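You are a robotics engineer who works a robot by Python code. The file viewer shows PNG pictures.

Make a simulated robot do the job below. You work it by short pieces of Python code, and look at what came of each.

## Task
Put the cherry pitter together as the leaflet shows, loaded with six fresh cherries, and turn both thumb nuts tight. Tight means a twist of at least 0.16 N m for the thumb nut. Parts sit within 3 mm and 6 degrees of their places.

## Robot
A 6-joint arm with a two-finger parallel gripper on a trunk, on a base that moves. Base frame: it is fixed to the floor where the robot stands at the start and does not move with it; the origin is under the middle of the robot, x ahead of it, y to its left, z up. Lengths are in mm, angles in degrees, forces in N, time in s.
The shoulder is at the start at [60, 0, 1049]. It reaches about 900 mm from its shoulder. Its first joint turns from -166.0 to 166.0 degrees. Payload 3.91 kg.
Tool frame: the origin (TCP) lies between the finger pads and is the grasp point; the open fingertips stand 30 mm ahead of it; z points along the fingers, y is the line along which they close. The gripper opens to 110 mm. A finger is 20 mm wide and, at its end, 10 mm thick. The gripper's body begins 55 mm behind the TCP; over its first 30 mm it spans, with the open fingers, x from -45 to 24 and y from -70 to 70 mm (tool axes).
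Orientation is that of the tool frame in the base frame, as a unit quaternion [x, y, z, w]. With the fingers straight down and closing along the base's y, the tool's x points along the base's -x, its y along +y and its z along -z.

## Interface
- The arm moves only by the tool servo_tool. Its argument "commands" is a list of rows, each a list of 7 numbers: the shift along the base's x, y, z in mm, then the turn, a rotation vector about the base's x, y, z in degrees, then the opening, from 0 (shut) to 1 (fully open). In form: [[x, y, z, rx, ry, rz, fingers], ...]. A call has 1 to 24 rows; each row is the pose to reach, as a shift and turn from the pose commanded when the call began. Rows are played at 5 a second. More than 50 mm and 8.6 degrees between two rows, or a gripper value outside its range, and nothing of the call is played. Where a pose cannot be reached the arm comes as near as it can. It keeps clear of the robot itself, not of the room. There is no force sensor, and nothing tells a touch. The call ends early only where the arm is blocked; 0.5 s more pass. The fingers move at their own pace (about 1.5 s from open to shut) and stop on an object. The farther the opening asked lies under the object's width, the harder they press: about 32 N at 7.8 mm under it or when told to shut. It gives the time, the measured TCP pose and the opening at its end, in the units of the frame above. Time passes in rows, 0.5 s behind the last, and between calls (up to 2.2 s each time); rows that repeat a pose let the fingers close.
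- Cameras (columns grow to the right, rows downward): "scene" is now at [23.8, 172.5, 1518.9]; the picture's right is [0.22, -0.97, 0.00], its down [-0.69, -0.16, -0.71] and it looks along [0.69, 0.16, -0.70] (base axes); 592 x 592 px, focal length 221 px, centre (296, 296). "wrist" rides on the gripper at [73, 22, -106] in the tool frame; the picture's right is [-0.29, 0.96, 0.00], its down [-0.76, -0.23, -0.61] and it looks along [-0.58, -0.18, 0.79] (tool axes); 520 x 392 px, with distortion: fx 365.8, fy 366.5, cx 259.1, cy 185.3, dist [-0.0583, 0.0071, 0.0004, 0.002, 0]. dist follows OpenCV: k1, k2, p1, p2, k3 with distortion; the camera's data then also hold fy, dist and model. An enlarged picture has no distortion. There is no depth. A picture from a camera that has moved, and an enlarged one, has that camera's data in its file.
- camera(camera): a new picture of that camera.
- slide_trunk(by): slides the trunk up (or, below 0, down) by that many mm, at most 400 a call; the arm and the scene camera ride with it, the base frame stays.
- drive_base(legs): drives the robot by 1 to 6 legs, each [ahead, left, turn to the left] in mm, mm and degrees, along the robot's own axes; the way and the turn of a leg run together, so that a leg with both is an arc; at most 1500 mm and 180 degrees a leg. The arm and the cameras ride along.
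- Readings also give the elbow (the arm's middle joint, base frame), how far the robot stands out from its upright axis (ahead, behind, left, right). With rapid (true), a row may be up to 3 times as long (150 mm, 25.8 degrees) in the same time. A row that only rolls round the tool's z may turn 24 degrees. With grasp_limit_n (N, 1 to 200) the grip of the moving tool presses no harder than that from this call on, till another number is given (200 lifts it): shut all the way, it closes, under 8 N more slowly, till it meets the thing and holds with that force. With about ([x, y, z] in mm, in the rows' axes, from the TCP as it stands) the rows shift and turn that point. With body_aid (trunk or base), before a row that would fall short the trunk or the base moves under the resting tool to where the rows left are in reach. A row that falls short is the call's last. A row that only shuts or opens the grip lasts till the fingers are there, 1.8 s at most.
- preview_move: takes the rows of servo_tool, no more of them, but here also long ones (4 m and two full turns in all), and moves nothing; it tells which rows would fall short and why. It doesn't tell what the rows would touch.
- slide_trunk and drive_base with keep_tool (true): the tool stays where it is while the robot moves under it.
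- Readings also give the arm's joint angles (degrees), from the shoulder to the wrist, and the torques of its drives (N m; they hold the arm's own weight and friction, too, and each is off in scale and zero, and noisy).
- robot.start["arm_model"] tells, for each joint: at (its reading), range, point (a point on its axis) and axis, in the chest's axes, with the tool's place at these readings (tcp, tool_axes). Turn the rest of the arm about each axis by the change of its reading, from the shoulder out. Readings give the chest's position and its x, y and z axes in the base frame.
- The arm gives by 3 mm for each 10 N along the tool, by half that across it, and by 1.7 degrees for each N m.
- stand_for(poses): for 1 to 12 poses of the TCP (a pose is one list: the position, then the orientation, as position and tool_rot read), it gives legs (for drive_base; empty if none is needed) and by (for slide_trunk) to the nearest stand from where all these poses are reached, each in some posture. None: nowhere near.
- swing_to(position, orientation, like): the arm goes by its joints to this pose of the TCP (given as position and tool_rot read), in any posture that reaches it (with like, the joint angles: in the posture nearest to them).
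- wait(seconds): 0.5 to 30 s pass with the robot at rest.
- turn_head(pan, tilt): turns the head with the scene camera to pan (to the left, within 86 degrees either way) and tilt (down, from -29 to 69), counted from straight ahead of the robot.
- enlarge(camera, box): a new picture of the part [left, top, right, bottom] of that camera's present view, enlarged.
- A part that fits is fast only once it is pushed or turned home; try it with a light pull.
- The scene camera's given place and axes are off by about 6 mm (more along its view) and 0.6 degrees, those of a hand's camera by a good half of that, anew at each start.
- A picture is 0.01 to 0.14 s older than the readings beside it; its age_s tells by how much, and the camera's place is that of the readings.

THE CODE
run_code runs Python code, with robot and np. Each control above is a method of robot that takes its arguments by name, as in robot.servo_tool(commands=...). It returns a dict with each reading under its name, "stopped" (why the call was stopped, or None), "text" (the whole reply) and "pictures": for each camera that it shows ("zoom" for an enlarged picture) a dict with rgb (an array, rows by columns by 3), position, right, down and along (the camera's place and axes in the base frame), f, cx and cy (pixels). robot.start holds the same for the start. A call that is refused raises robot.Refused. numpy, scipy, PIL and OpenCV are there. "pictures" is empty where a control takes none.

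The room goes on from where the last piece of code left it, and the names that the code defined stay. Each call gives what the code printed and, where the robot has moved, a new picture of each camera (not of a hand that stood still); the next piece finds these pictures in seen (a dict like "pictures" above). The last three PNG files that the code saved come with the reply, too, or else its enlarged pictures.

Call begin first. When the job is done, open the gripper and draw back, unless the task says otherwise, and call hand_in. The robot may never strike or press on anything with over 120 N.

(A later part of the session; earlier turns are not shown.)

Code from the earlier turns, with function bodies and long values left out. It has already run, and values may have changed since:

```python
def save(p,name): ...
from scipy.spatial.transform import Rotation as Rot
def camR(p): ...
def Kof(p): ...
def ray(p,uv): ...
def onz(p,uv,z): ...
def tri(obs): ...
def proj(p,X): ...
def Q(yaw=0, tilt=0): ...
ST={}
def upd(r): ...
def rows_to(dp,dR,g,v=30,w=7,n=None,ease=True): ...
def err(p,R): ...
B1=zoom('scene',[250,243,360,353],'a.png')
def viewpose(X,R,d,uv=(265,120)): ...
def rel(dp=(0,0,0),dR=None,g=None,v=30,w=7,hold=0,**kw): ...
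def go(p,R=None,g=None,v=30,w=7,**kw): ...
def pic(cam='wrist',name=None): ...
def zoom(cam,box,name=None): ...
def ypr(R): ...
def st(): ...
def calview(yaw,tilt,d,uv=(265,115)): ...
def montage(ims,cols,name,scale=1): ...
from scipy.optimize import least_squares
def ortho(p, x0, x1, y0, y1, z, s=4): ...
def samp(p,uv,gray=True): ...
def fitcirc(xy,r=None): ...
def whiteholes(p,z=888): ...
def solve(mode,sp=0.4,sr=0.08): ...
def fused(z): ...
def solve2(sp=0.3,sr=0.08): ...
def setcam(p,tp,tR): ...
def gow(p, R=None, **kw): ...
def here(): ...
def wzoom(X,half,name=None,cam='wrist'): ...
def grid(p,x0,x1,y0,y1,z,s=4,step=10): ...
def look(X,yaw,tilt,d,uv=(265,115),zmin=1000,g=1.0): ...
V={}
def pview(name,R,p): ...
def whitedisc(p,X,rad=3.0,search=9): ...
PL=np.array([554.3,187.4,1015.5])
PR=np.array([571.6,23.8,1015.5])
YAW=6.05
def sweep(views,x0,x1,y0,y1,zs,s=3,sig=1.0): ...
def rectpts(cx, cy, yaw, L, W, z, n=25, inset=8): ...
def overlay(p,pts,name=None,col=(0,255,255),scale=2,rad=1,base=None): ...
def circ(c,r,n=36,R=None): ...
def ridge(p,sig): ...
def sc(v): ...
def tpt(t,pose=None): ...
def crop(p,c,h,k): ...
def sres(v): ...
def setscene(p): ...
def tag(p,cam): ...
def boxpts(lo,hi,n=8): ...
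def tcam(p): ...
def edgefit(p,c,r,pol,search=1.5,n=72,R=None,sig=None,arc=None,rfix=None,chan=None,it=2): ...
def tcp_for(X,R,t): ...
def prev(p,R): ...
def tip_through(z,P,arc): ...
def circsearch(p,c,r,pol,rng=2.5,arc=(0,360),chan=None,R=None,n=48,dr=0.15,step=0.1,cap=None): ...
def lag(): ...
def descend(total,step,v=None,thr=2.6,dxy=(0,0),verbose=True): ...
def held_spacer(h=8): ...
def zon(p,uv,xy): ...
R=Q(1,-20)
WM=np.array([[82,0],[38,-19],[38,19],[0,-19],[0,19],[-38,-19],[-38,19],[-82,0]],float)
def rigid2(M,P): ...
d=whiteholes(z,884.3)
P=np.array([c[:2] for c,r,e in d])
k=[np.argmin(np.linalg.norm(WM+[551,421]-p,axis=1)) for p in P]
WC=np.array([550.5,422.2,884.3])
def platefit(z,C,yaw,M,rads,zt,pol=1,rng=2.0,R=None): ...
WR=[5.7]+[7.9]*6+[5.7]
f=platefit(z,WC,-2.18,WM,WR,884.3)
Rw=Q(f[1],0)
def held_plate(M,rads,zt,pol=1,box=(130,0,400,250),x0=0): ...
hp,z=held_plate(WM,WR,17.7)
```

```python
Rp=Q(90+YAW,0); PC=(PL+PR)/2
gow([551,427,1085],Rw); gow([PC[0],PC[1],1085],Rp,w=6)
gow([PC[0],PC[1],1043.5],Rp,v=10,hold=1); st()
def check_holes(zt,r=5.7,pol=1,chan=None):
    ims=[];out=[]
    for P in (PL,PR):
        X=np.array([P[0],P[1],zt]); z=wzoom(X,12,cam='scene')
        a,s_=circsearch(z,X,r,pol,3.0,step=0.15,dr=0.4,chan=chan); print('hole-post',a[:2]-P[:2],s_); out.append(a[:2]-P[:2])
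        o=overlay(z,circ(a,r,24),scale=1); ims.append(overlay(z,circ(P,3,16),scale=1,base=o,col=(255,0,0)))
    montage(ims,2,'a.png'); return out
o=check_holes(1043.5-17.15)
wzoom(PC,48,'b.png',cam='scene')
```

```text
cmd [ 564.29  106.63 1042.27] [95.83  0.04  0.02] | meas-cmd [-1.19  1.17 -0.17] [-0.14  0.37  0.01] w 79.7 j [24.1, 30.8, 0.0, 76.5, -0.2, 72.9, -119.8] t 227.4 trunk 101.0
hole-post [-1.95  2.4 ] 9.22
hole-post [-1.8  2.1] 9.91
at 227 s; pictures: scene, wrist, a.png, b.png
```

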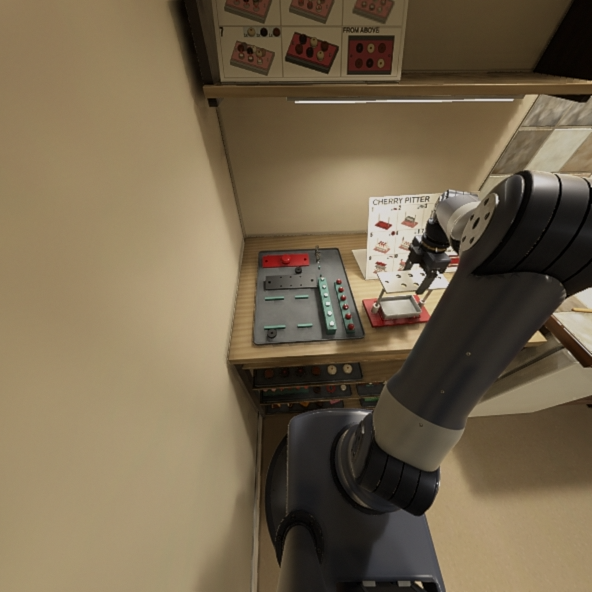

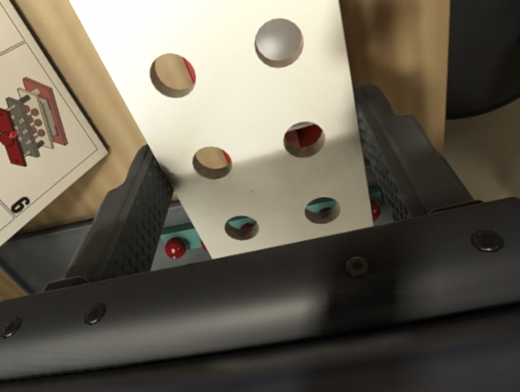

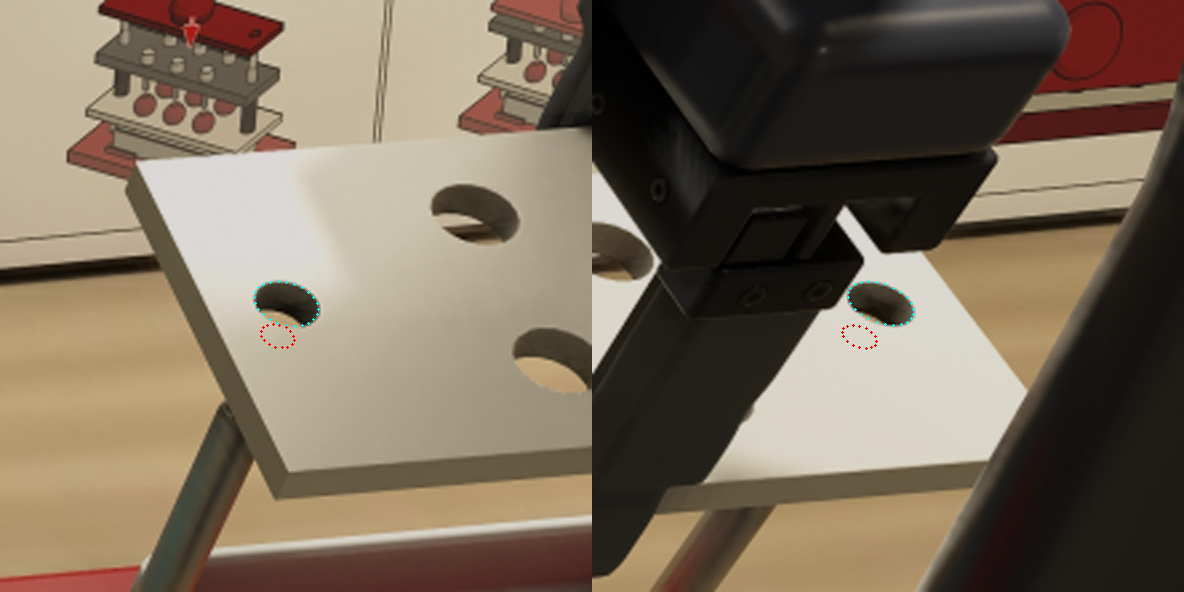

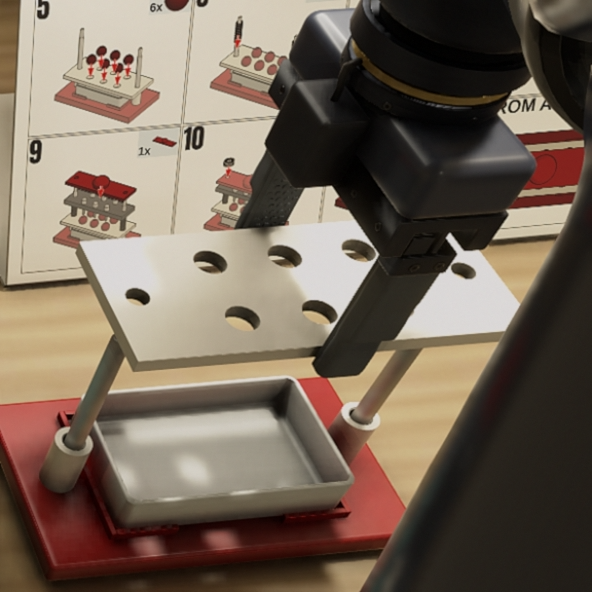

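```python
rel([0.4,-1.2,0],v=1,hold=1); st()
o=check_holes(1043.5-17.15-1)
ok=descend(14,3.5)
o=check_holes(here()[0][2]-17.15-1)
hp2,z=held_plate(WM,WR,17.2)
```

```text
cmd [ 564.69  105.43 1042.27] [95.83  0.04  0.02] | meas-cmd [-1.39 -0.63  1.53] [-0.22  0.29  0.01] w 79.7 j [24.2, 31.0, 0.0, 76.3, -0.2, 73.0, -119.9] t 228.1 trunk 101.0
hole-post [-0.15  0.45] 9.15
hole-post [ 0.   -0.15] 9.76
ok [ 563.35  104.4  1029.5 ] [[1.6, -0.2, -0.1], [0.4, -0.3, -1.0], [1.1, -0.3, -1.1], [-0.5, -0.1, 0.2]]
hole-post [ 0.3 -0.6] 8.0
hole-post [ 0.45 -1.35] 7.9
n 6 pose [-0.1   0.05 17.3  -0.1  -0.03  0.06] rms px 0.15891617602584726 [7.88, 7.93, 7.93, 7.96, 7.93, 7.96]
at 231 s; pictures: scene, wrist, a.png
```

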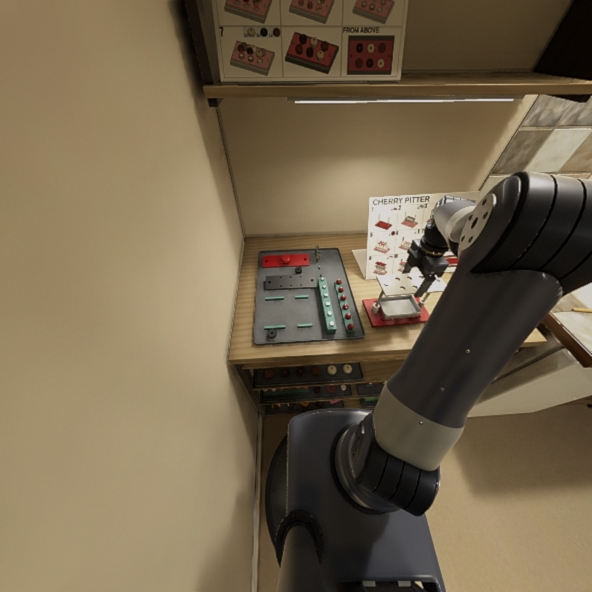

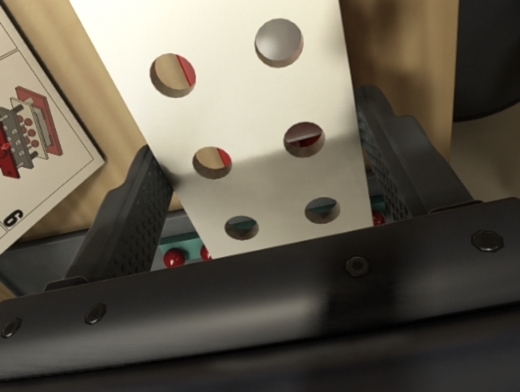

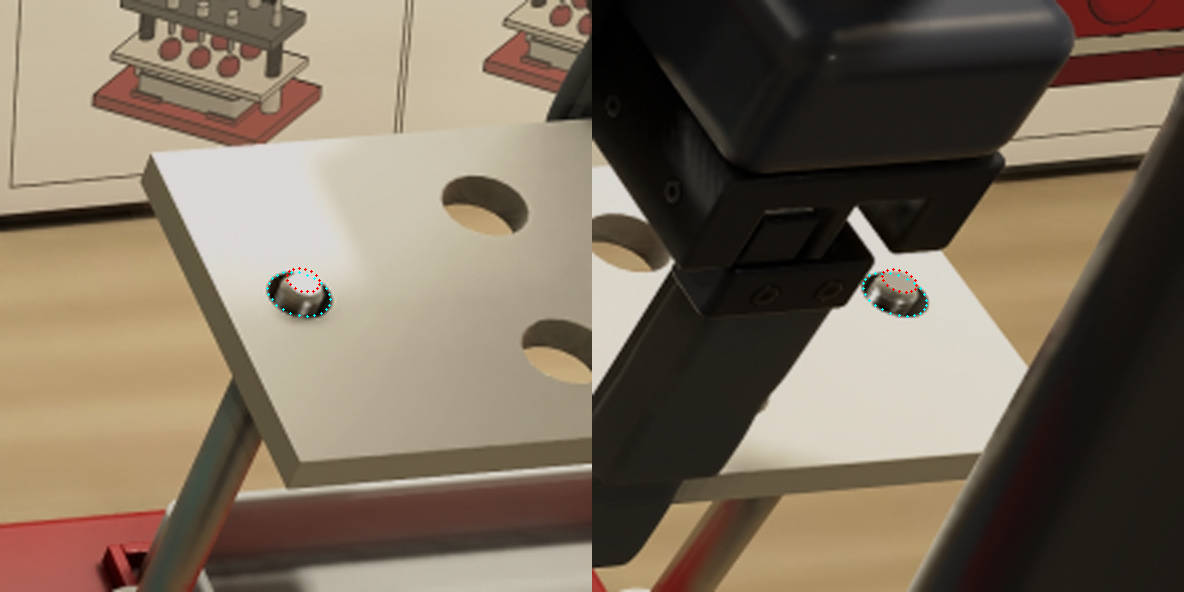

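```python
ok=descend(18,3,dxy=(0,0.3))
hp2,z=held_plate(WM,WR,17.2)
if ok and abs(hp2[4])<1.0:
    ok=descend(66,11,v=5)
    hp2,z=held_plate(WM,WR,17.2)
st()
wzoom(PC-[0,0,70],48,'b.png',cam='scene')
```

```text
ok [ 563.35  104.7  1011.5 ] [[0.0, 0.5, -0.0], [0.5, 0.4, -0.1], [-0.1, 0.4, 0.5], [-0.1, 0.4, -0.5], [-0.2, -0.6, 0.2], [0.6, -0.2, 0.9]]
n 6 pose [-0.02  0.04 17.18 -0.05  0.06  0.04] rms px 0.03160473046182317 [7.89, 7.92, 7.93, 7.95, 7.93, 7.97]
ok [563.35 104.7  945.5 ] [[-0.1, 0.4, -2.2], [0.5, 1.2, 0.4], [0.0, 0.5, 0.2], [1.0, -0.1, -0.6], [-1.0, 0.4, -0.1], [-0.5, 0.0, 0.1]]
n 6 pose [-0.09  0.09 17.28  0.09  0.    0.11] rms px 0.10056270970746391 [7.87, 7.91, 7.92, 7.94, 7.93, 7.96]
cmd [564.69 105.73 944.27] [95.83  0.04  0.02] | meas-cmd [-1.79 -1.03  1.33] [-0.12 -0.11  0.17] w 79.7 j [24.3, 38.4, 0.0, 83.4, 0.0, 58.1, -120.2] t 240.7 trunk 101.0
at 241 s; pictures: scene, wrist, b.png
```

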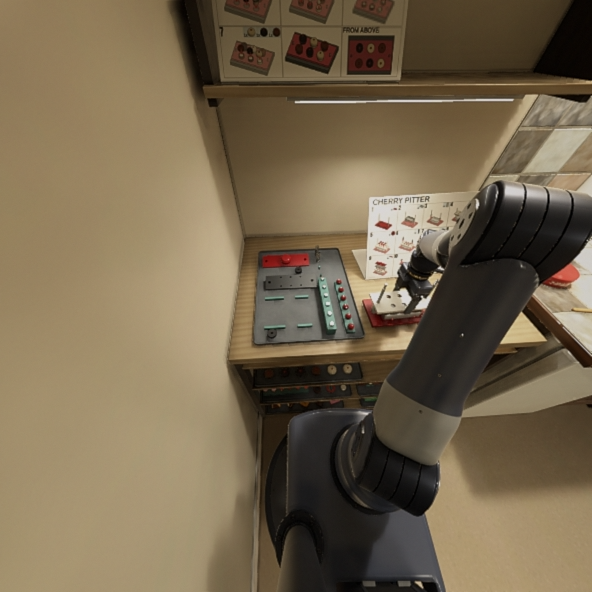

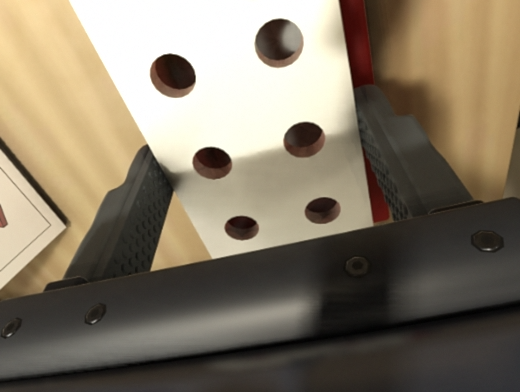

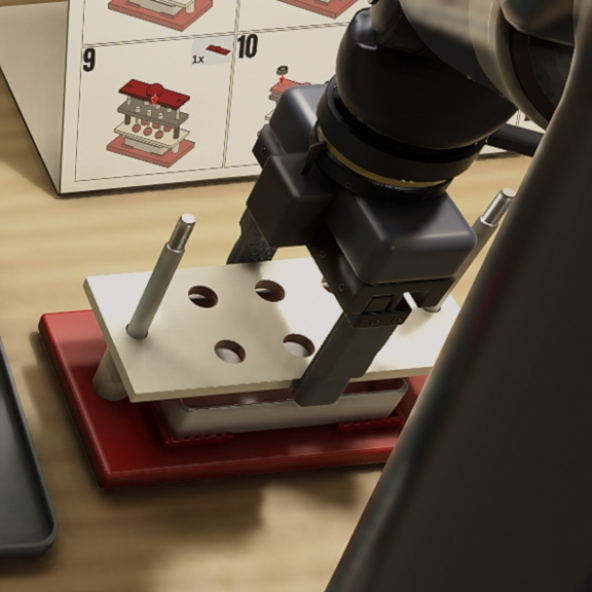

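```python
ok=descend(9.6,2.4,thr=2.0)
rel(g=94/110,hold=1); rel([0,0,20],v=8); rel([0,0,120]); 
R=Q(YAW+45,-10); gow(viewpose([563,105,919],R,300,(262,115)),R,hold=1,g=1); st()
z=wzoom([[520,20,919],[610,20,919],[510,190,919],[600,190,919]],0); V['wp']=z
f=platefit(z,PC,YAW+90,WM[1:7],WR[1:7],919); print(f)
a=wzoom(PC-[0,0,90],42,cam='scene')
gow([540,290,1090],Q(3.5,-15))
R=Q(3.5,-15); gow(viewpose([530,290,885],R,270,(265,115)),R,hold=1); V['ch1']=wzoom([[470,270,885],[580,310,885]],15)
gow(viewpose([640,290,885],R,270,(265,115)),R,hold=1); V['ch2']=wzoom([[590,275,885],[700,315,885]],15)
montage([V['ch1'],V['ch2']],2,'a.png',1.5); save(a,'b.png')
```

```text
ok [563.35 104.7  935.9 ] [[-0.4, 0.4, -0.3], [-0.9, 0.4, -0.0], [0.4, 0.5, -0.5], [0.0, 0.2, 1.0]]
cmd [ 537.14   93.85 1087.72] [50.84 -9.99  0.05] | meas-cmd [-1.64 -1.25  2.28] [-0.32  0.14  0.09] w 110.1 j [22.8, 27.1, 0.0, 74.3, -9.9, 81.7, -72.0] t 248.5 trunk 101.0
(array([563.27, 105.31]), np.float64(95.70906143268684), np.float64(1.0050099650450484), [0, 1, 2, 3, 4, 5], array([[578.5 , 145.22],
       [540.45, 141.38],
       [582.27, 107.21],
       [544.26, 103.4 ],
       [586.06,  69.22],
       [548.06,  65.4 ]]))
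at 253 s; pictures: scene, wrist, a.png, b.png
```

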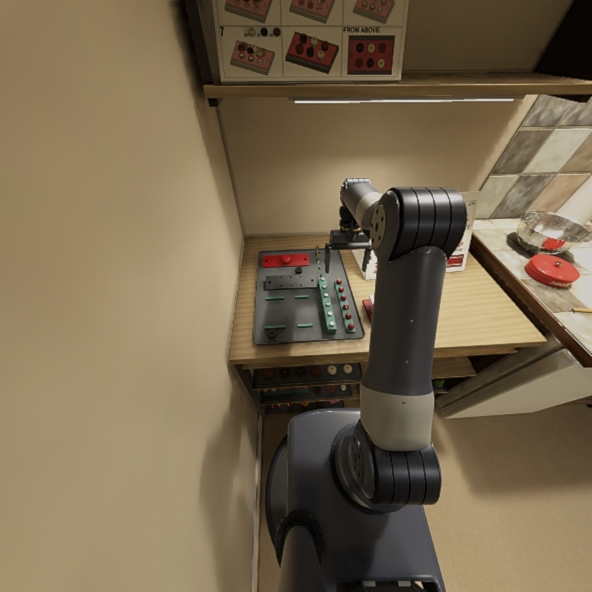

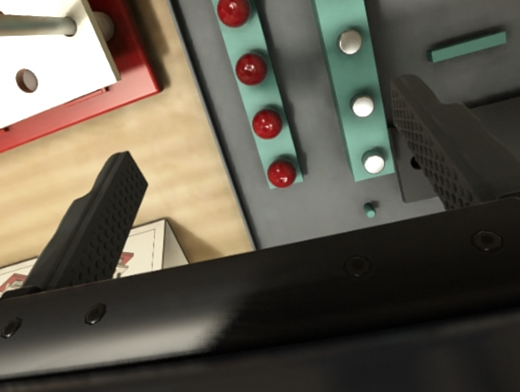

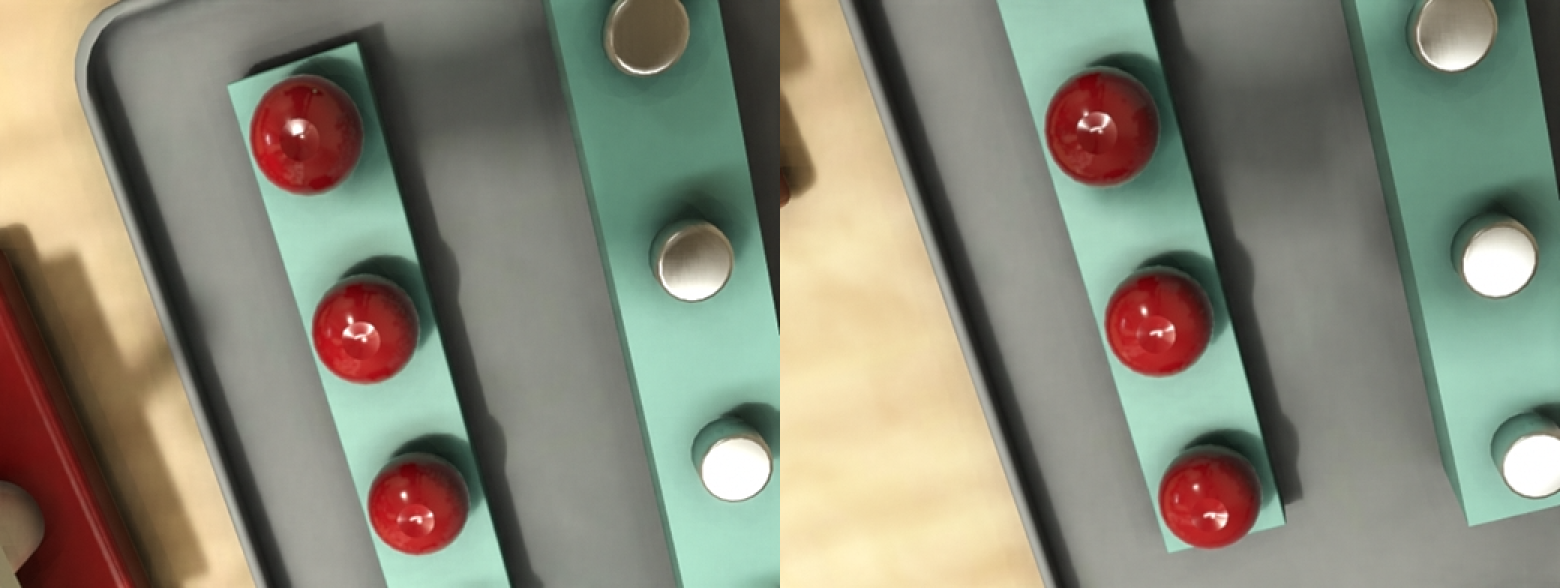

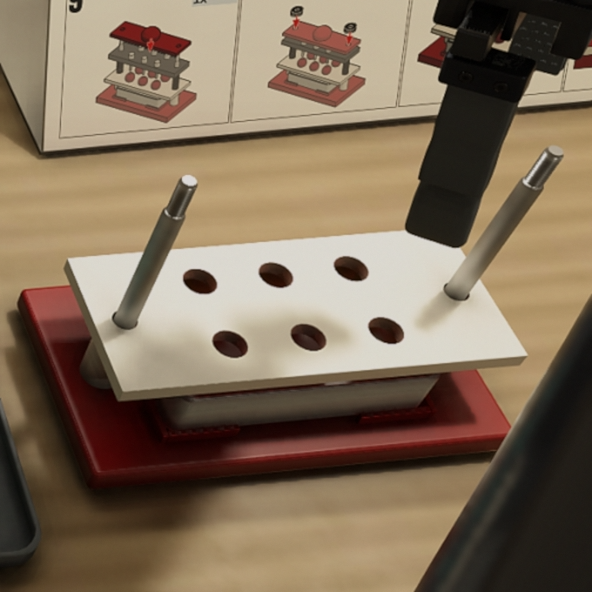

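```python
WZ=920.0
f=platefit(V['wp'],PC,YAW+90,WM[1:7],WR[1:7],WZ); WHP=np.c_[f[4],np.full(6,WZ)]; print(f[:3],WHP)
def facing(p,X):
    d=np.array(X)-p['position']; d/=np.linalg.norm(d); a=np.cross([0,0,1.],d) if abs(d[2])<0.99 else np.cross([0,1.,0],d); a/=np.linalg.norm(a)
    return Rot.from_matrix(np.c_[a,np.cross(d,a),d])
RED=[1,-1,0]
def spherefit(p,X,r=11,rng=4,chan=RED):
    R=facing(p,X); a,s_=circsearch(p,X,r,-1,rng,chan=chan,R=R,step=0.25,dr=0.5)
    a,rr,e,n=edgefit(p,a,r,-1,1.0,R=R,chan=chan,it=1); return a,rr,e,n
Bc=[(543,451),(528,396),(514,344),(501,297),(489,252),(479,210)]
c1=[(306/1.5,134/1.5),(365/1.5,330/1.5),(418/1.5,504/1.5),((1102-780)/1.5,128/1.5),((1159-780)/1.5,323/1.5),((1209-780)/1.5,499/1.5)]
CH=[]
for i in range(6):
    p=V['ch1'] if i<3 else V['ch2']
    X,e=tri([(B1,Bc[i]),(p,c1[i])])
    a=spherefit(p,X); b=spherefit(B1,X)
    X,e=tri([(p,proj(p,a[0])[0]),(B1,proj(B1,b[0])[0])]); CH.append(X); print(X,np.round(e,2),a[1:],b[1:])
print('rack corner',tri([(V['ch1'],(227/1.5,86/1.5)),(B1,(488+(1158-840)/4,398+(731-420)/4))]))
```

```text
(array([563.02, 105.17]), np.float64(95.70511150747444), np.float64(1.001901320757912)) [[578.21 144.94 920.  ]
 [540.26 141.18 920.  ]
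 [582.   107.06 920.  ]
 [544.06 103.23 920.  ]
 [585.72  69.22 920.  ]
 [547.86  65.41 920.  ]]
[486.55 279.61 885.27] [0.07 0.07] (11.1, 0.07, 72) (10.94, 0.0, 67)
[527.2  282.14 884.15] [0.04 0.04] (10.9, 0.07, 65) (10.97, 0.0, 56)
[567.23 284.86 884.24] [0.2 0.2] (11.0, 0.07, 59) (11.0, 0.0, 55)
[606.67 287.76 884.76] [0.08 0.08] (11.02, 0.12, 72) (10.93, 0.07, 60)
[646.93 290.3  884.35] [0.06 0.06] (10.89, 0.09, 72) (10.91, 0.08, 60)
[687.25 293.03 883.96] [0.19 0.19] (11.01, 0.07, 68) (10.93, 0.06, 60)
rack corner (array([474.18, 264.73, 875.6 ]), [np.float64(0.13545190498550344), np.float64(0.13545190498555112)])
at 253 s; pictures: none, as the robot has not moved
```

```python
CZ=884.4; TC=25.5
def pick_cherry(i):
    X=np.r_[CH[i][:2],CZ]; R=Q(3.5,0)
    if here()[0][2]<1065 and here()[0][1]<250: gow(np.r_[here()[0][:2],1070])
    gow([X[0],X[1],max(1000,min(1070,here()[0][2]))],R,g=35/110,v=35,w=8)
    gow([X[0],X[1],935],R,v=25,hold=1)
    z=wzoom(X,40); a,rr,e,n=spherefit(z,X,rng=3); a=onz(z,proj(z,a)[0],CZ); print('seen',a-X,rr,e,n)
    assert np.linalg.norm(a-X)<3 and abs(rr-11)<0.5
    gow([a[0],a[1],CZ+TC],R,v=9,hold=1)
    rel(g=0,hold=1,grasp_limit_n=4); print('w',ST['w'])
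    rel([0,0,15],v=6); rel([0,0,45])
    return held_cherry()
def held_cherry():
    X=tpt([0,0,TC]); z=wzoom(X,45); q=tcam(z)
    R=facing(q,[0,0,TC]); a,s_=circsearch(q,[0,0,TC],11,-1,2.5,chan=RED,R=R,step=0.15,dr=0.4)
    o,d=ray(q,proj(q,a)[0]); t=o+d*(TC-o[2])/d[2]; print('in hand',t,s_,'w',ST['w'])
    assert 19<ST['w']<23.5 and s_>2
    return t,overlay(q,circ(a,11,R=R),scale=1)
def hover_hole(k,t,yaw,empty):
    R=Q(yaw,0); H=WHP[k]
    gow(np.r_[here()[0][:2],1070],v=35)
    p=tcp_for(H+[0,0,7.55],R,t)
    gow([p[0],p[1],1070],R,v=35,w=8)
    gow(p+[0,0,40],R,v=30); gow(p+[0,0,9],R,v=12,hold=1)
    f=zoom('wrist',[90,0,430,256]); D=[]; pts=[]
    for j in empty:
        if j==k: continue
        uv=proj(f,circ(WHP[j],8.5,12)); tl=R.inv().apply(WHP[j]-here()[0])
        if uv.min()<2 or uv[:,0].max()>517 or uv[:,1].max()>389 or tl[0]<-60: continue
        a,s_=circsearch(f,WHP[j],7.9,1,2.5,step=0.15,dr=0.25)
        if s_>3: D.append(a-WHP[j]); pts.append(circ(a,7.9)); print(' hole',j,a-WHP[j],s_)
    return p,D,(overlay(f,np.concatenate(pts),scale=1) if pts else f['rgb'])
t,a=pick_cherry(0)
p,D,b=hover_hole(0,t,YAW-90,range(6)); st()
montage([a,b,wzoom(WHP[0],22,cam='scene')],3,'a.png')
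```

```text
seen [ 0.82 -0.99  0.  ] 11.29 0.05 60
w 20.7
in hand [-0.99  0.42 25.5 ] 3.86 w 20.7
 hole 1 [-0.25  0.8   0.  ] 7.06
 hole 2 [-0.25  0.95  0.  ] 4.75
cmd [579.02 146.91 960.82] [-84.17  -0.04  -0.02] | meas-cmd [-1.52 -1.21  2.48] [-0.04 -0.03  0.33] w 20.7 j [19.1, 36.7, 0.0, 82.7, -0.1, 60.6, 64.8] t 266.5 trunk 101.0
at 267 s; pictures: scene, wrist, a.png
```

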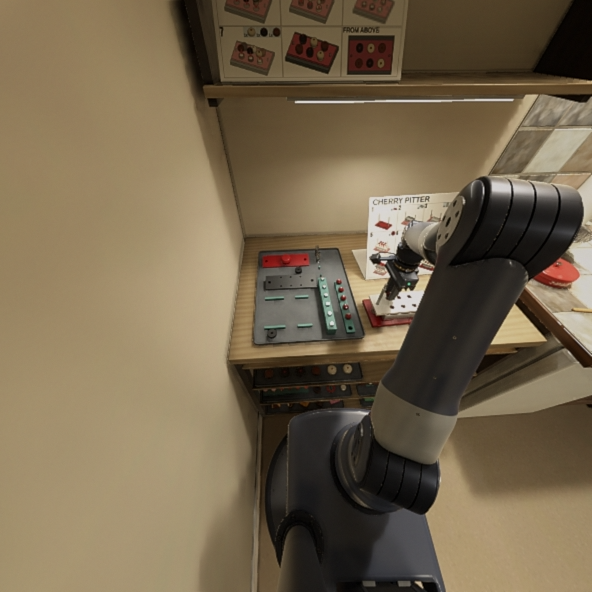

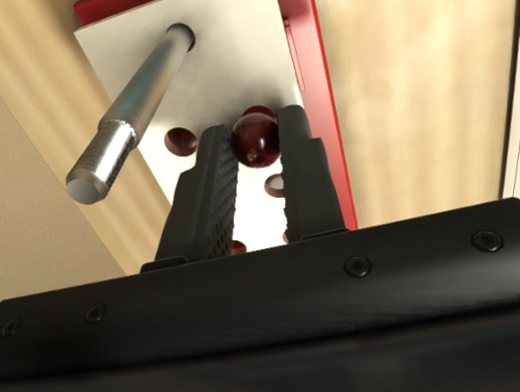

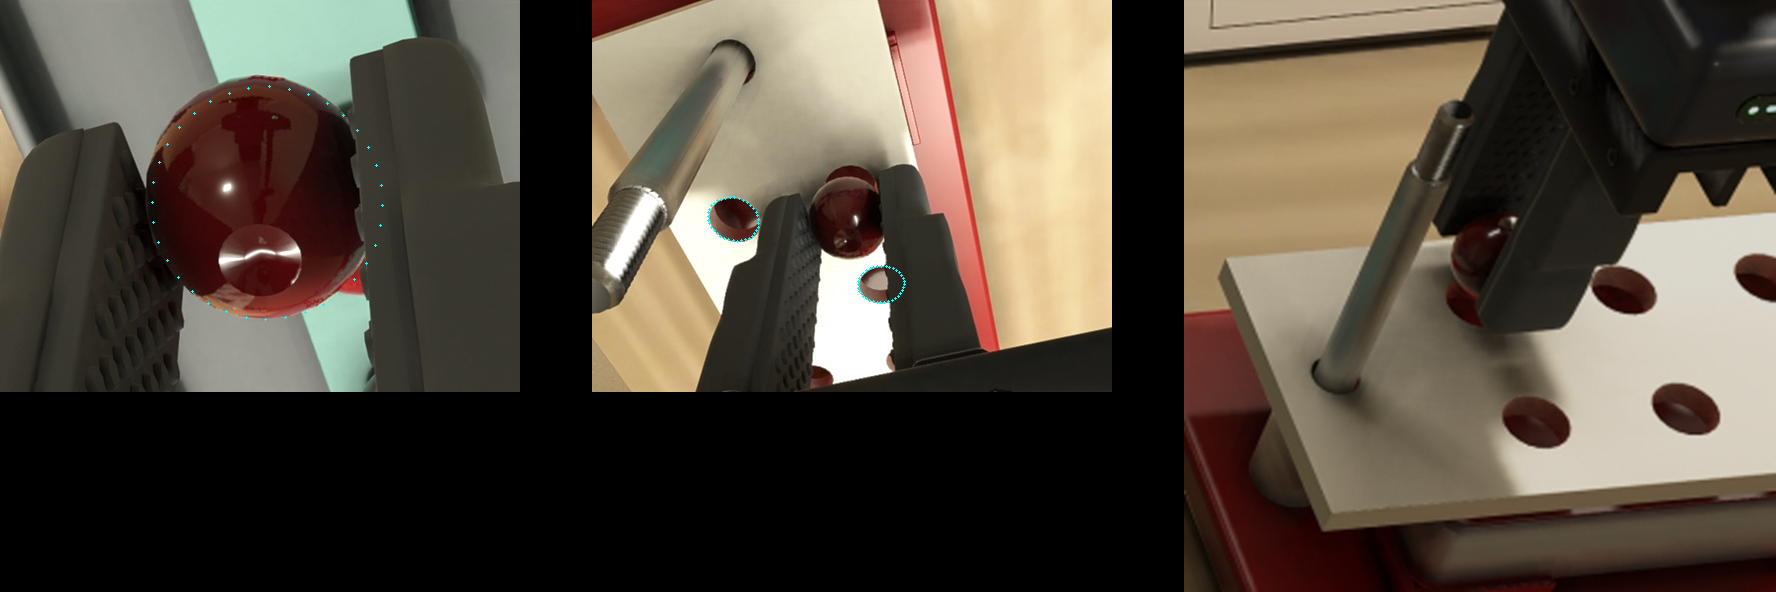

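```python
def set_cherry(p):
    gow(p+[0,0,0.2],v=3,hold=1); print('lag',lag())
    rel(g=27.5/110,hold=1); print('w',ST['w'])
    rel([0,0,22],v=8); z=wzoom(tpt([0,0,TC+22]),55)
    gow(np.r_[here()[0][:2],1070],v=35)
    return z
z=set_cherry(p+[0,0.2,0])
montage([z,wzoom(WHP[0],22,cam='scene')],2,'a.png')
```

```text
lag [-0.58  0.02 -1.25]
w 27.3
at 270 s; pictures: scene, wrist, a.png
```

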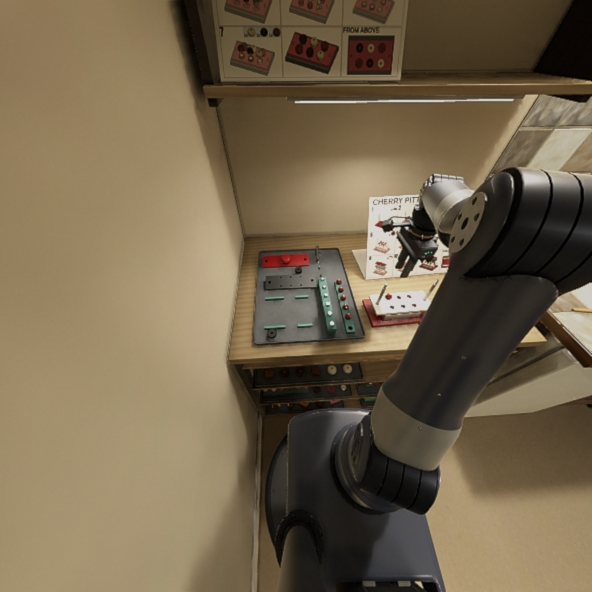

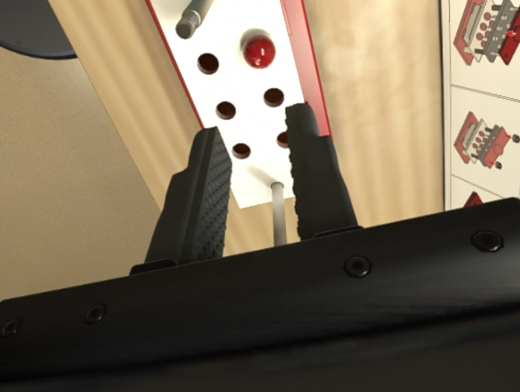

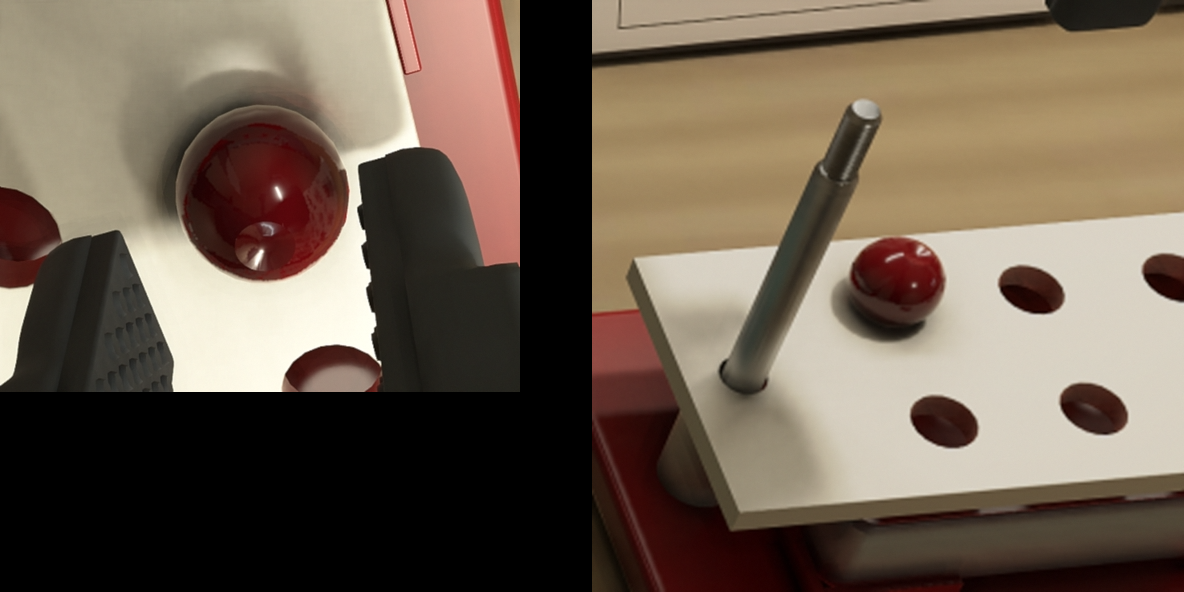

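```python
C0=WHP[0]+[0,0,7.55]
z=wzoom(C0,20); zs=wzoom(C0,8,cam='scene')
a=spherefit(z,C0,chan=[0,-1,0]); b=spherefit(zs,C0); print(a,b, tri([(z,proj(z,a[0])[0]),(zs,proj(zs,b[0])[0])]),C0)
def dimp(p,c): 
    return overlay(p,np.r_[circ(c,11,R=facing(p,c)),circ(c+[0,0,10.2],4,24)],scale=1)
montage([dimp(z,a[0]),dimp(zs,b[0]),dimp(V['ch1'],spherefit(V['ch1'],CH[1])[0])],3,'a.png')
```

```text
(array([578.45, 145.13, 927.48]), 10.88, 0.15, 71) (array([577.61, 145.11, 926.96]), 11.01, 0.08, 57) (array([578.36, 144.65, 926.06]), [np.float64(0.03605239966204911), np.float64(0.036052399661982794)]) [578.21 144.94 927.55]
at 270 s; pictures: a.png
```

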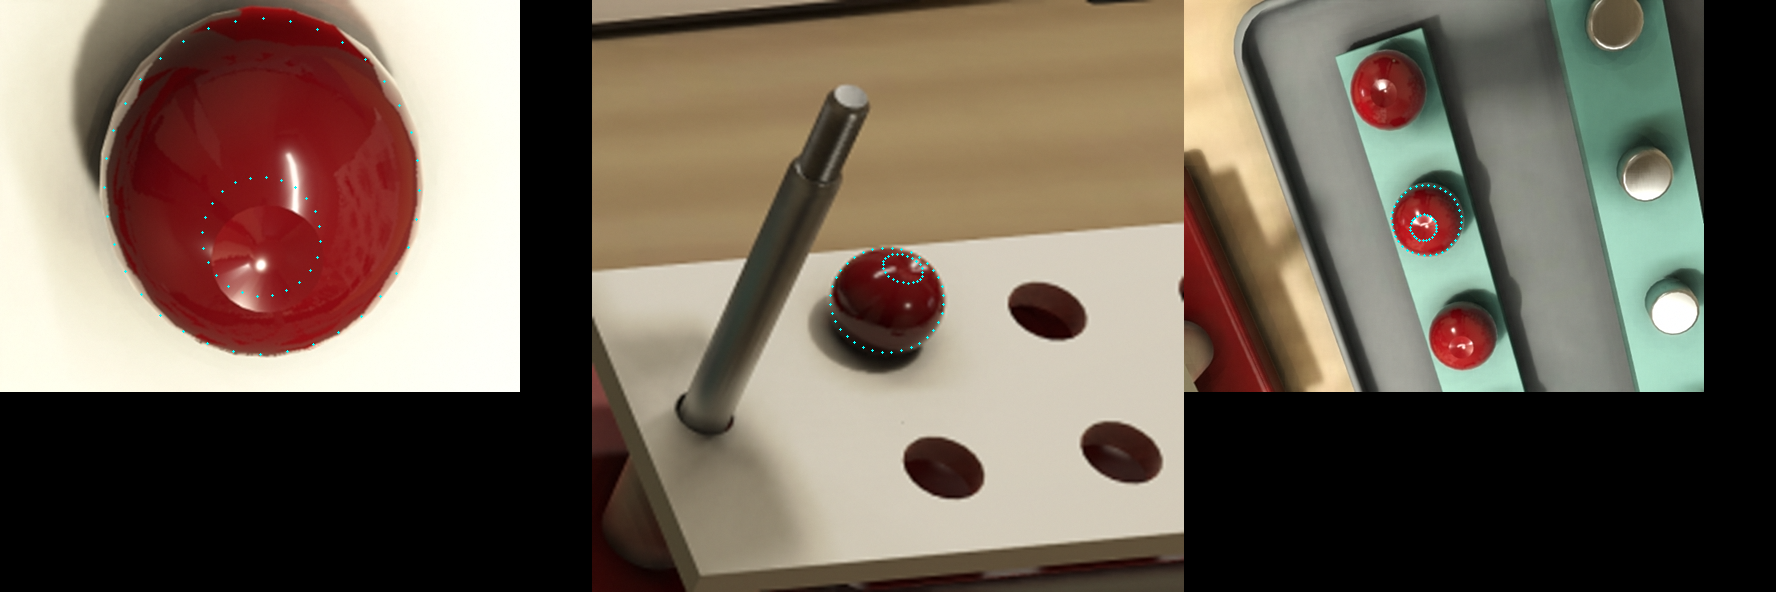

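```python
WZ=919.5; WHP[:,2]=WZ; SEAT=7.4
def hover2(k,yaw):
    R=Q(yaw,0); H=WHP[k]
    gow(np.r_[here()[0][:2],1070],v=35)
    p=tcp_for(H+[0,0,SEAT],R,[0,0,TC])
    gow([p[0],p[1],1070],R,v=35,w=8)
    gow(p+[0,0,50],R,v=30); gow(p+[0,0,22],R,v=12,hold=1)
    return p
def meas2(k,yaw):
    H=WHP[k]; z=wzoom((tpt([0,0,TC])+H)/2,48); q=tcam(z)
    a0=yaw+180
    a,s1=circsearch(z,H,7.9,1,2.5,step=0.1,dr=0.2,arc=(a0-85,a0+85),chan=[0,1,0])
    X=z['fp']+z['fR'].apply([0,0,TC]); Rf=facing(z,X)
    # arcs of the ball that are free of the fingers
    u=Rf.inv().apply(z['fR'].apply([-1,0,0])); b0=np.degrees(np.arctan2(u[1],u[0]))
    c,s2=circsearch(z,X,11,1,2.0,R=Rf,step=0.1,dr=0.2,arc=(b0-50,b0+50),chan=[0,1,0])
    c=onz(z,proj(z,c)[0],X[2]); t=z['fR'].inv().apply(c-z['fp'])
    print('hole',a-H,s1,'ball in hand',t,s2,'hole-ball',(a-c)[:2])
    return (a-c)[:2],overlay(z,np.r_[circ(a,7.9),circ(c,11,R=Rf),circ(c+[0,0,10.2],3.6,24)],scale=2)
t,a=pick_cherry(1)
p=hover2(2,YAW-90); d,b=meas2(2,YAW-90); save(b,'a.png')
```

```text
seen [-0.04 -0.12  0.  ] 11.25 0.05 62
w 21.2
in hand [-0.7   0.67 25.5 ] 3.84 w 21.2
hole [-0.1  0.2  0. ] 11.0 ball in hand [ 0.13 -0.8  25.5 ] 7.14 hole-ball [ 0.8 -0.4]
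at 287 s; pictures: scene, wrist, a.png
```

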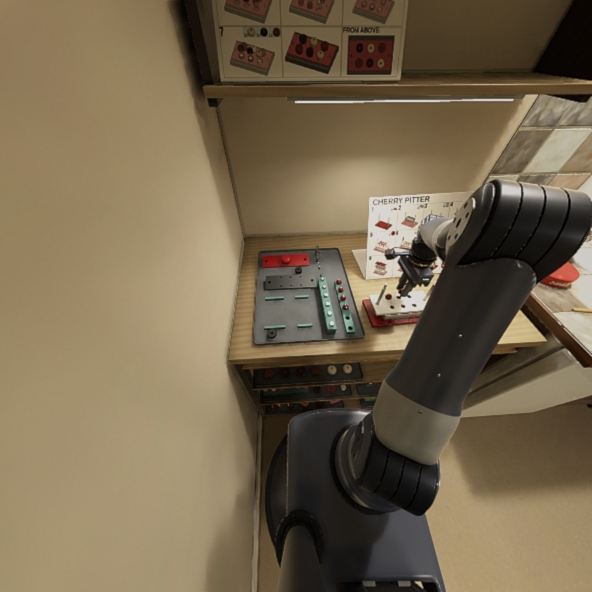

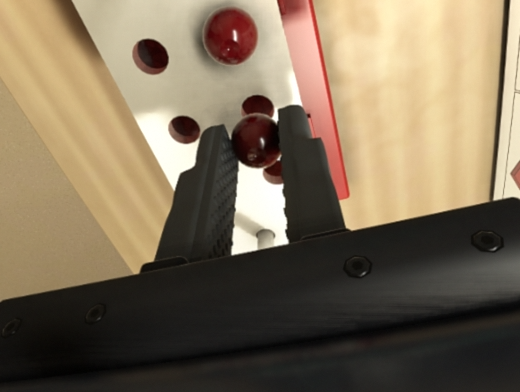

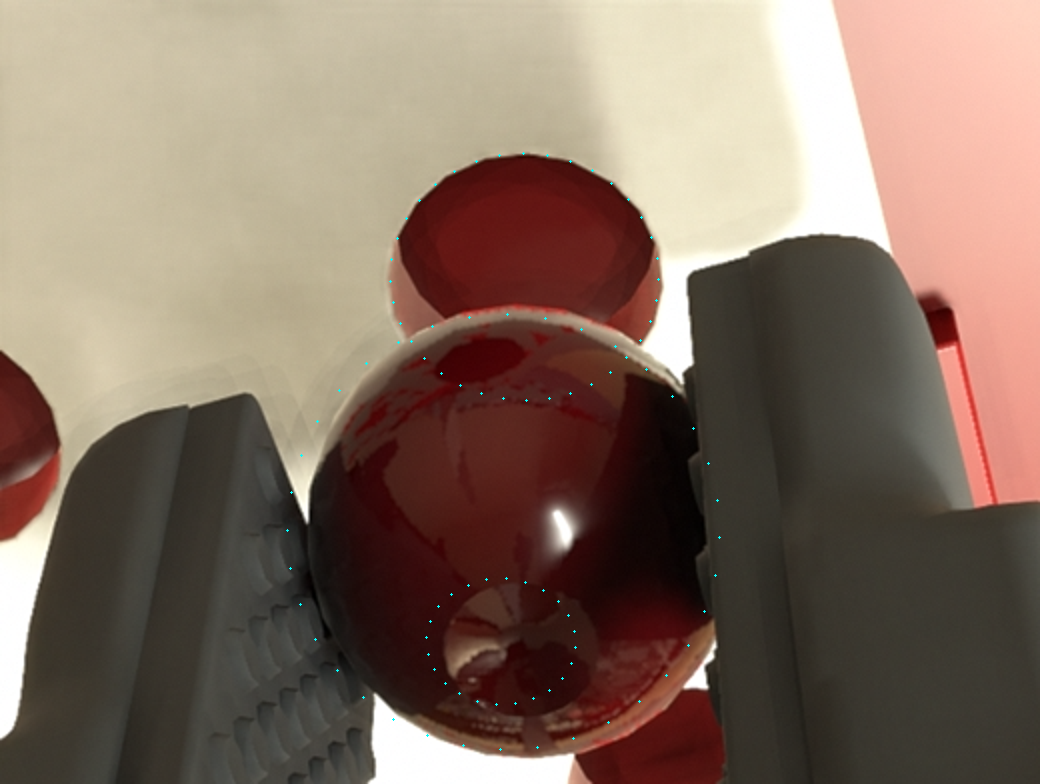

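```python
def meas2(k,yaw):
    H=WHP[k]; z=wzoom((tpt([0,0,TC])+H)/2,48)
    a0=yaw+180
    a,s1=circsearch(z,H,7.95,1,2.5,step=0.1,dr=0.2,arc=(a0-85,a0+85),chan=[0,1,0])
    c=z['fp']+z['fR'].apply([0,0,TC]); print('hole',a-H,s1,'hole-ball',(a-c)[:2])
    assert s1>4 and np.linalg.norm((a-c)[:2])<2.4
    return (a-c)[:2],overlay(z,np.r_[circ(a,7.9),circ(c,11.3,R=facing(z,c))],scale=1)
def place_cherry(k,yaw,p):
    d,b=meas2(k,yaw)
    gow(p+[d[0],d[1],6],v=8); gow(p+[d[0],d[1],-0.3],v=2.5,hold=1); print('lag',lag())
    rel(g=27.5/110,hold=1); print('w',ST['w'])
    rel([0,0,22],v=8); C=WHP[k]+[0,0,SEAT]; z=wzoom(C,40)
    c=spherefit(z,C,11.2,chan=[0,-1,0],rng=2)[0]
    z=overlay(z,np.r_[circ(c,11.2,R=facing(z,c)),circ(c+[0,0,10.2],3.6,24)],scale=1)
    gow(np.r_[here()[0][:2],1070],v=35)
    return [b,z]
ims=place_cherry(2,YAW-90,p)
montage(ims+[wzoom(WHP[2],22,cam='scene')],3,'a.png')
```

```text
hole [-0.1  0.1  0. ] 10.73 hole-ball [-0.01 -0.45]
lag [ 1.01 -0.71 -0.  ]
w 27.1
at 291 s; pictures: scene, wrist, a.png
```

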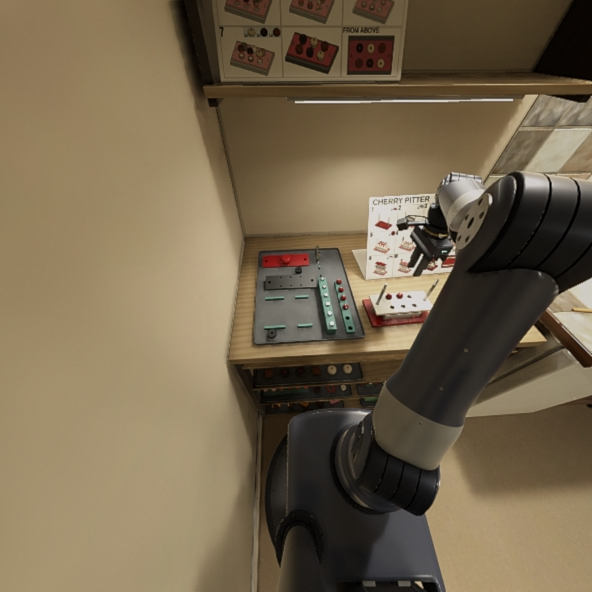

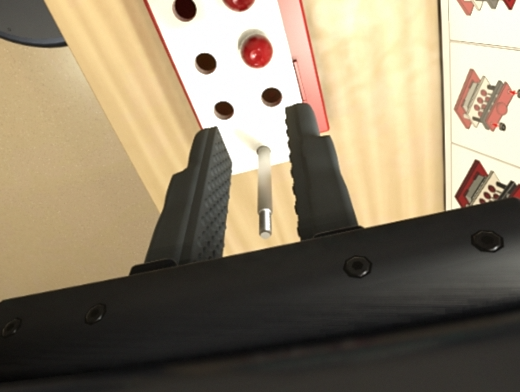

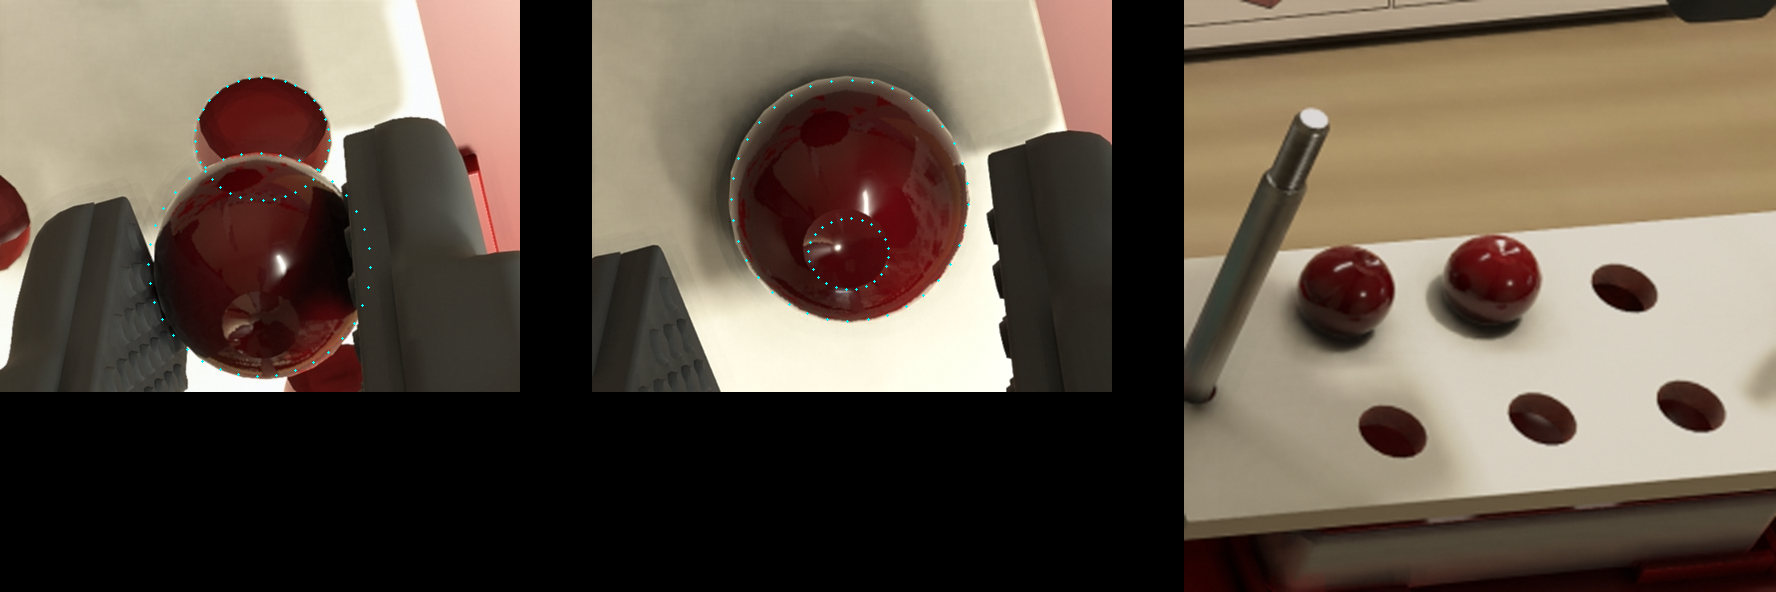

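```python
def cherry_view(k,yaw,tilt=0,h=22):
    R=Q(yaw,tilt); C=WHP[k]+[0,0,SEAT]; p=tcp_for(C,R,[0,0,TC])
    if np.linalg.norm(here()[0][:2]-p[:2])>8:
        gow(np.r_[here()[0][:2],1070],v=35); gow([p[0],p[1],1070],R,v=35,w=8)
    gow(p+[0,0,h+15],R); gow(p+[0,0,h],R,v=8,hold=1)
    z=wzoom(C,40); c=spherefit(z,C,11.2,chan=[0,-1,0],rng=2)[0]; c=onz(z,proj(z,c)[0],C[2])
    return z,c,overlay(z,np.r_[circ(c,11.2,R=facing(z,c)),circ(c+[0,0,10.2],3.6,24),circ(c+[0,0,10.2],0.05,2)],scale=2)
rel(g=29/110)
z,c,o=cherry_view(0,YAW-90,-10); print(c-WHP[0],z['fp']-here()[0]); save(o,'a.png')
```

```text
[-0.2  -0.23  7.4 ] [0.22 0.43 0.22]
at 295 s; pictures: scene, wrist, a.png
```

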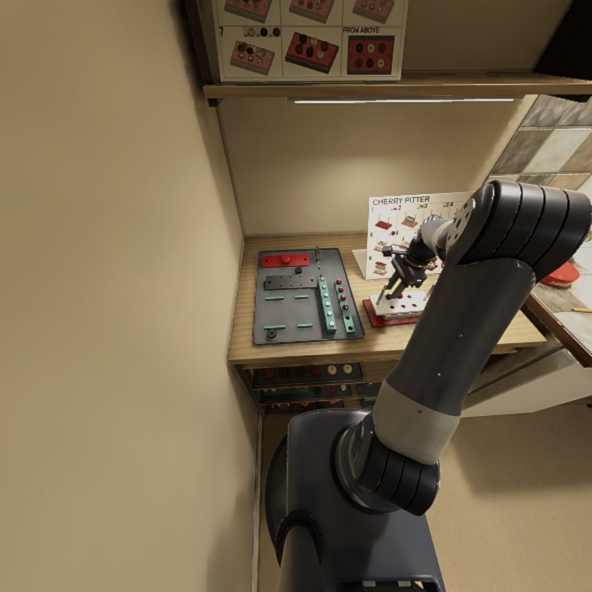

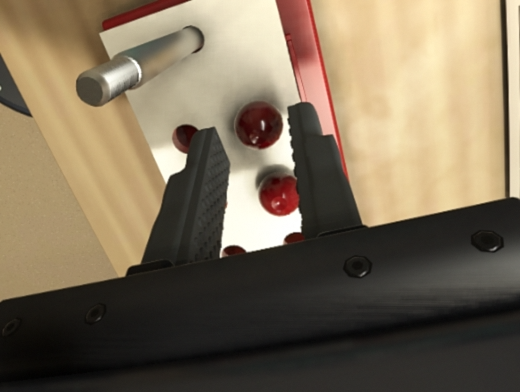

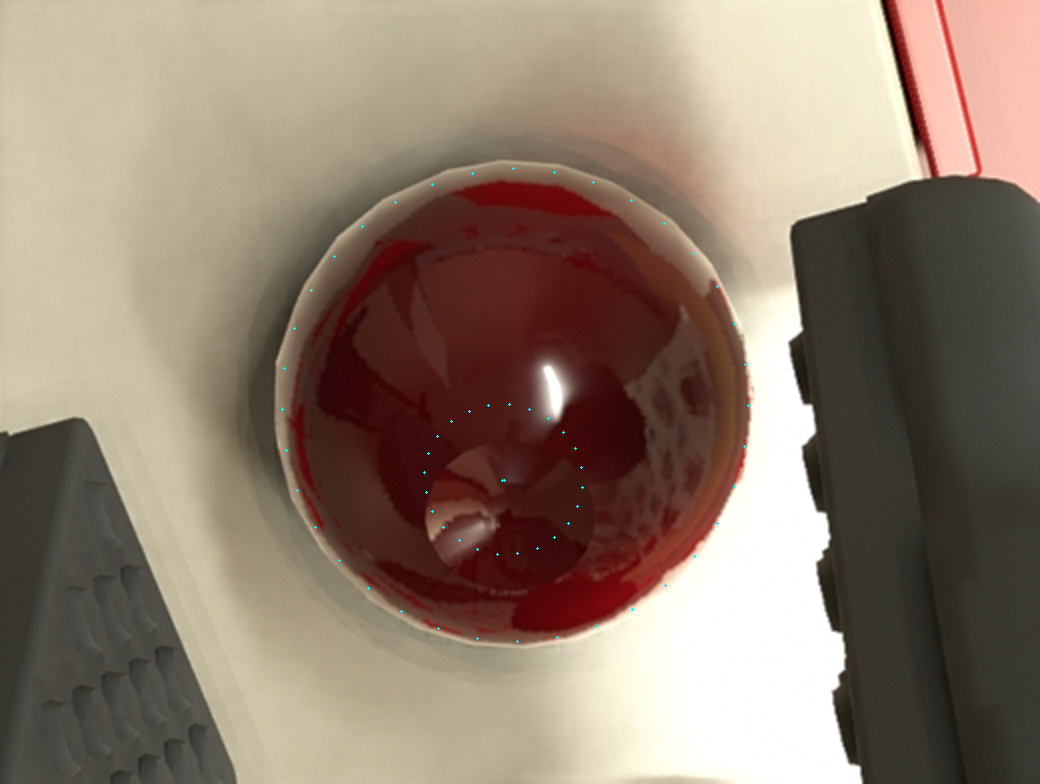

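```python
Ra=Q(YAW-90,-10); Rb_=Q(YAW-90,1.2)
C=c-(z['fp']-here()[0])*[1,1,0]
gow(tcp_for(C,Ra,[0,0,26.2]),Ra,v=6,hold=1); print(lag())
rel(g=0,hold=1,grasp_limit_n=4); print(ST['w'])
rel([0,0,5],v=3)
gow(tcp_for(C+[0,0,22],Rb_,[0,0,26.2]),Rb_,w=3,v=6); gow(tcp_for(C+[0,0,18],Rb_,[0,0,26.2]),Rb_,v=4,hold=1)
TC=26.2
ims=place_cherry(0,YAW-90,tcp_for(C,Rb_,[0,0,26.2])); TC=25.5
montage(ims+[wzoom(WHP[2],22,cam='scene')],3,'a.png')
```

```text
[0.64 1.34 1.  ]
20.9
hole [-0.2 -0.1  0. ] 10.2 hole-ball [-0.31  0.36]
lag [ 0.38 -0.19  0.81]
w 26.9
at 304 s; pictures: scene, wrist, a.png
```

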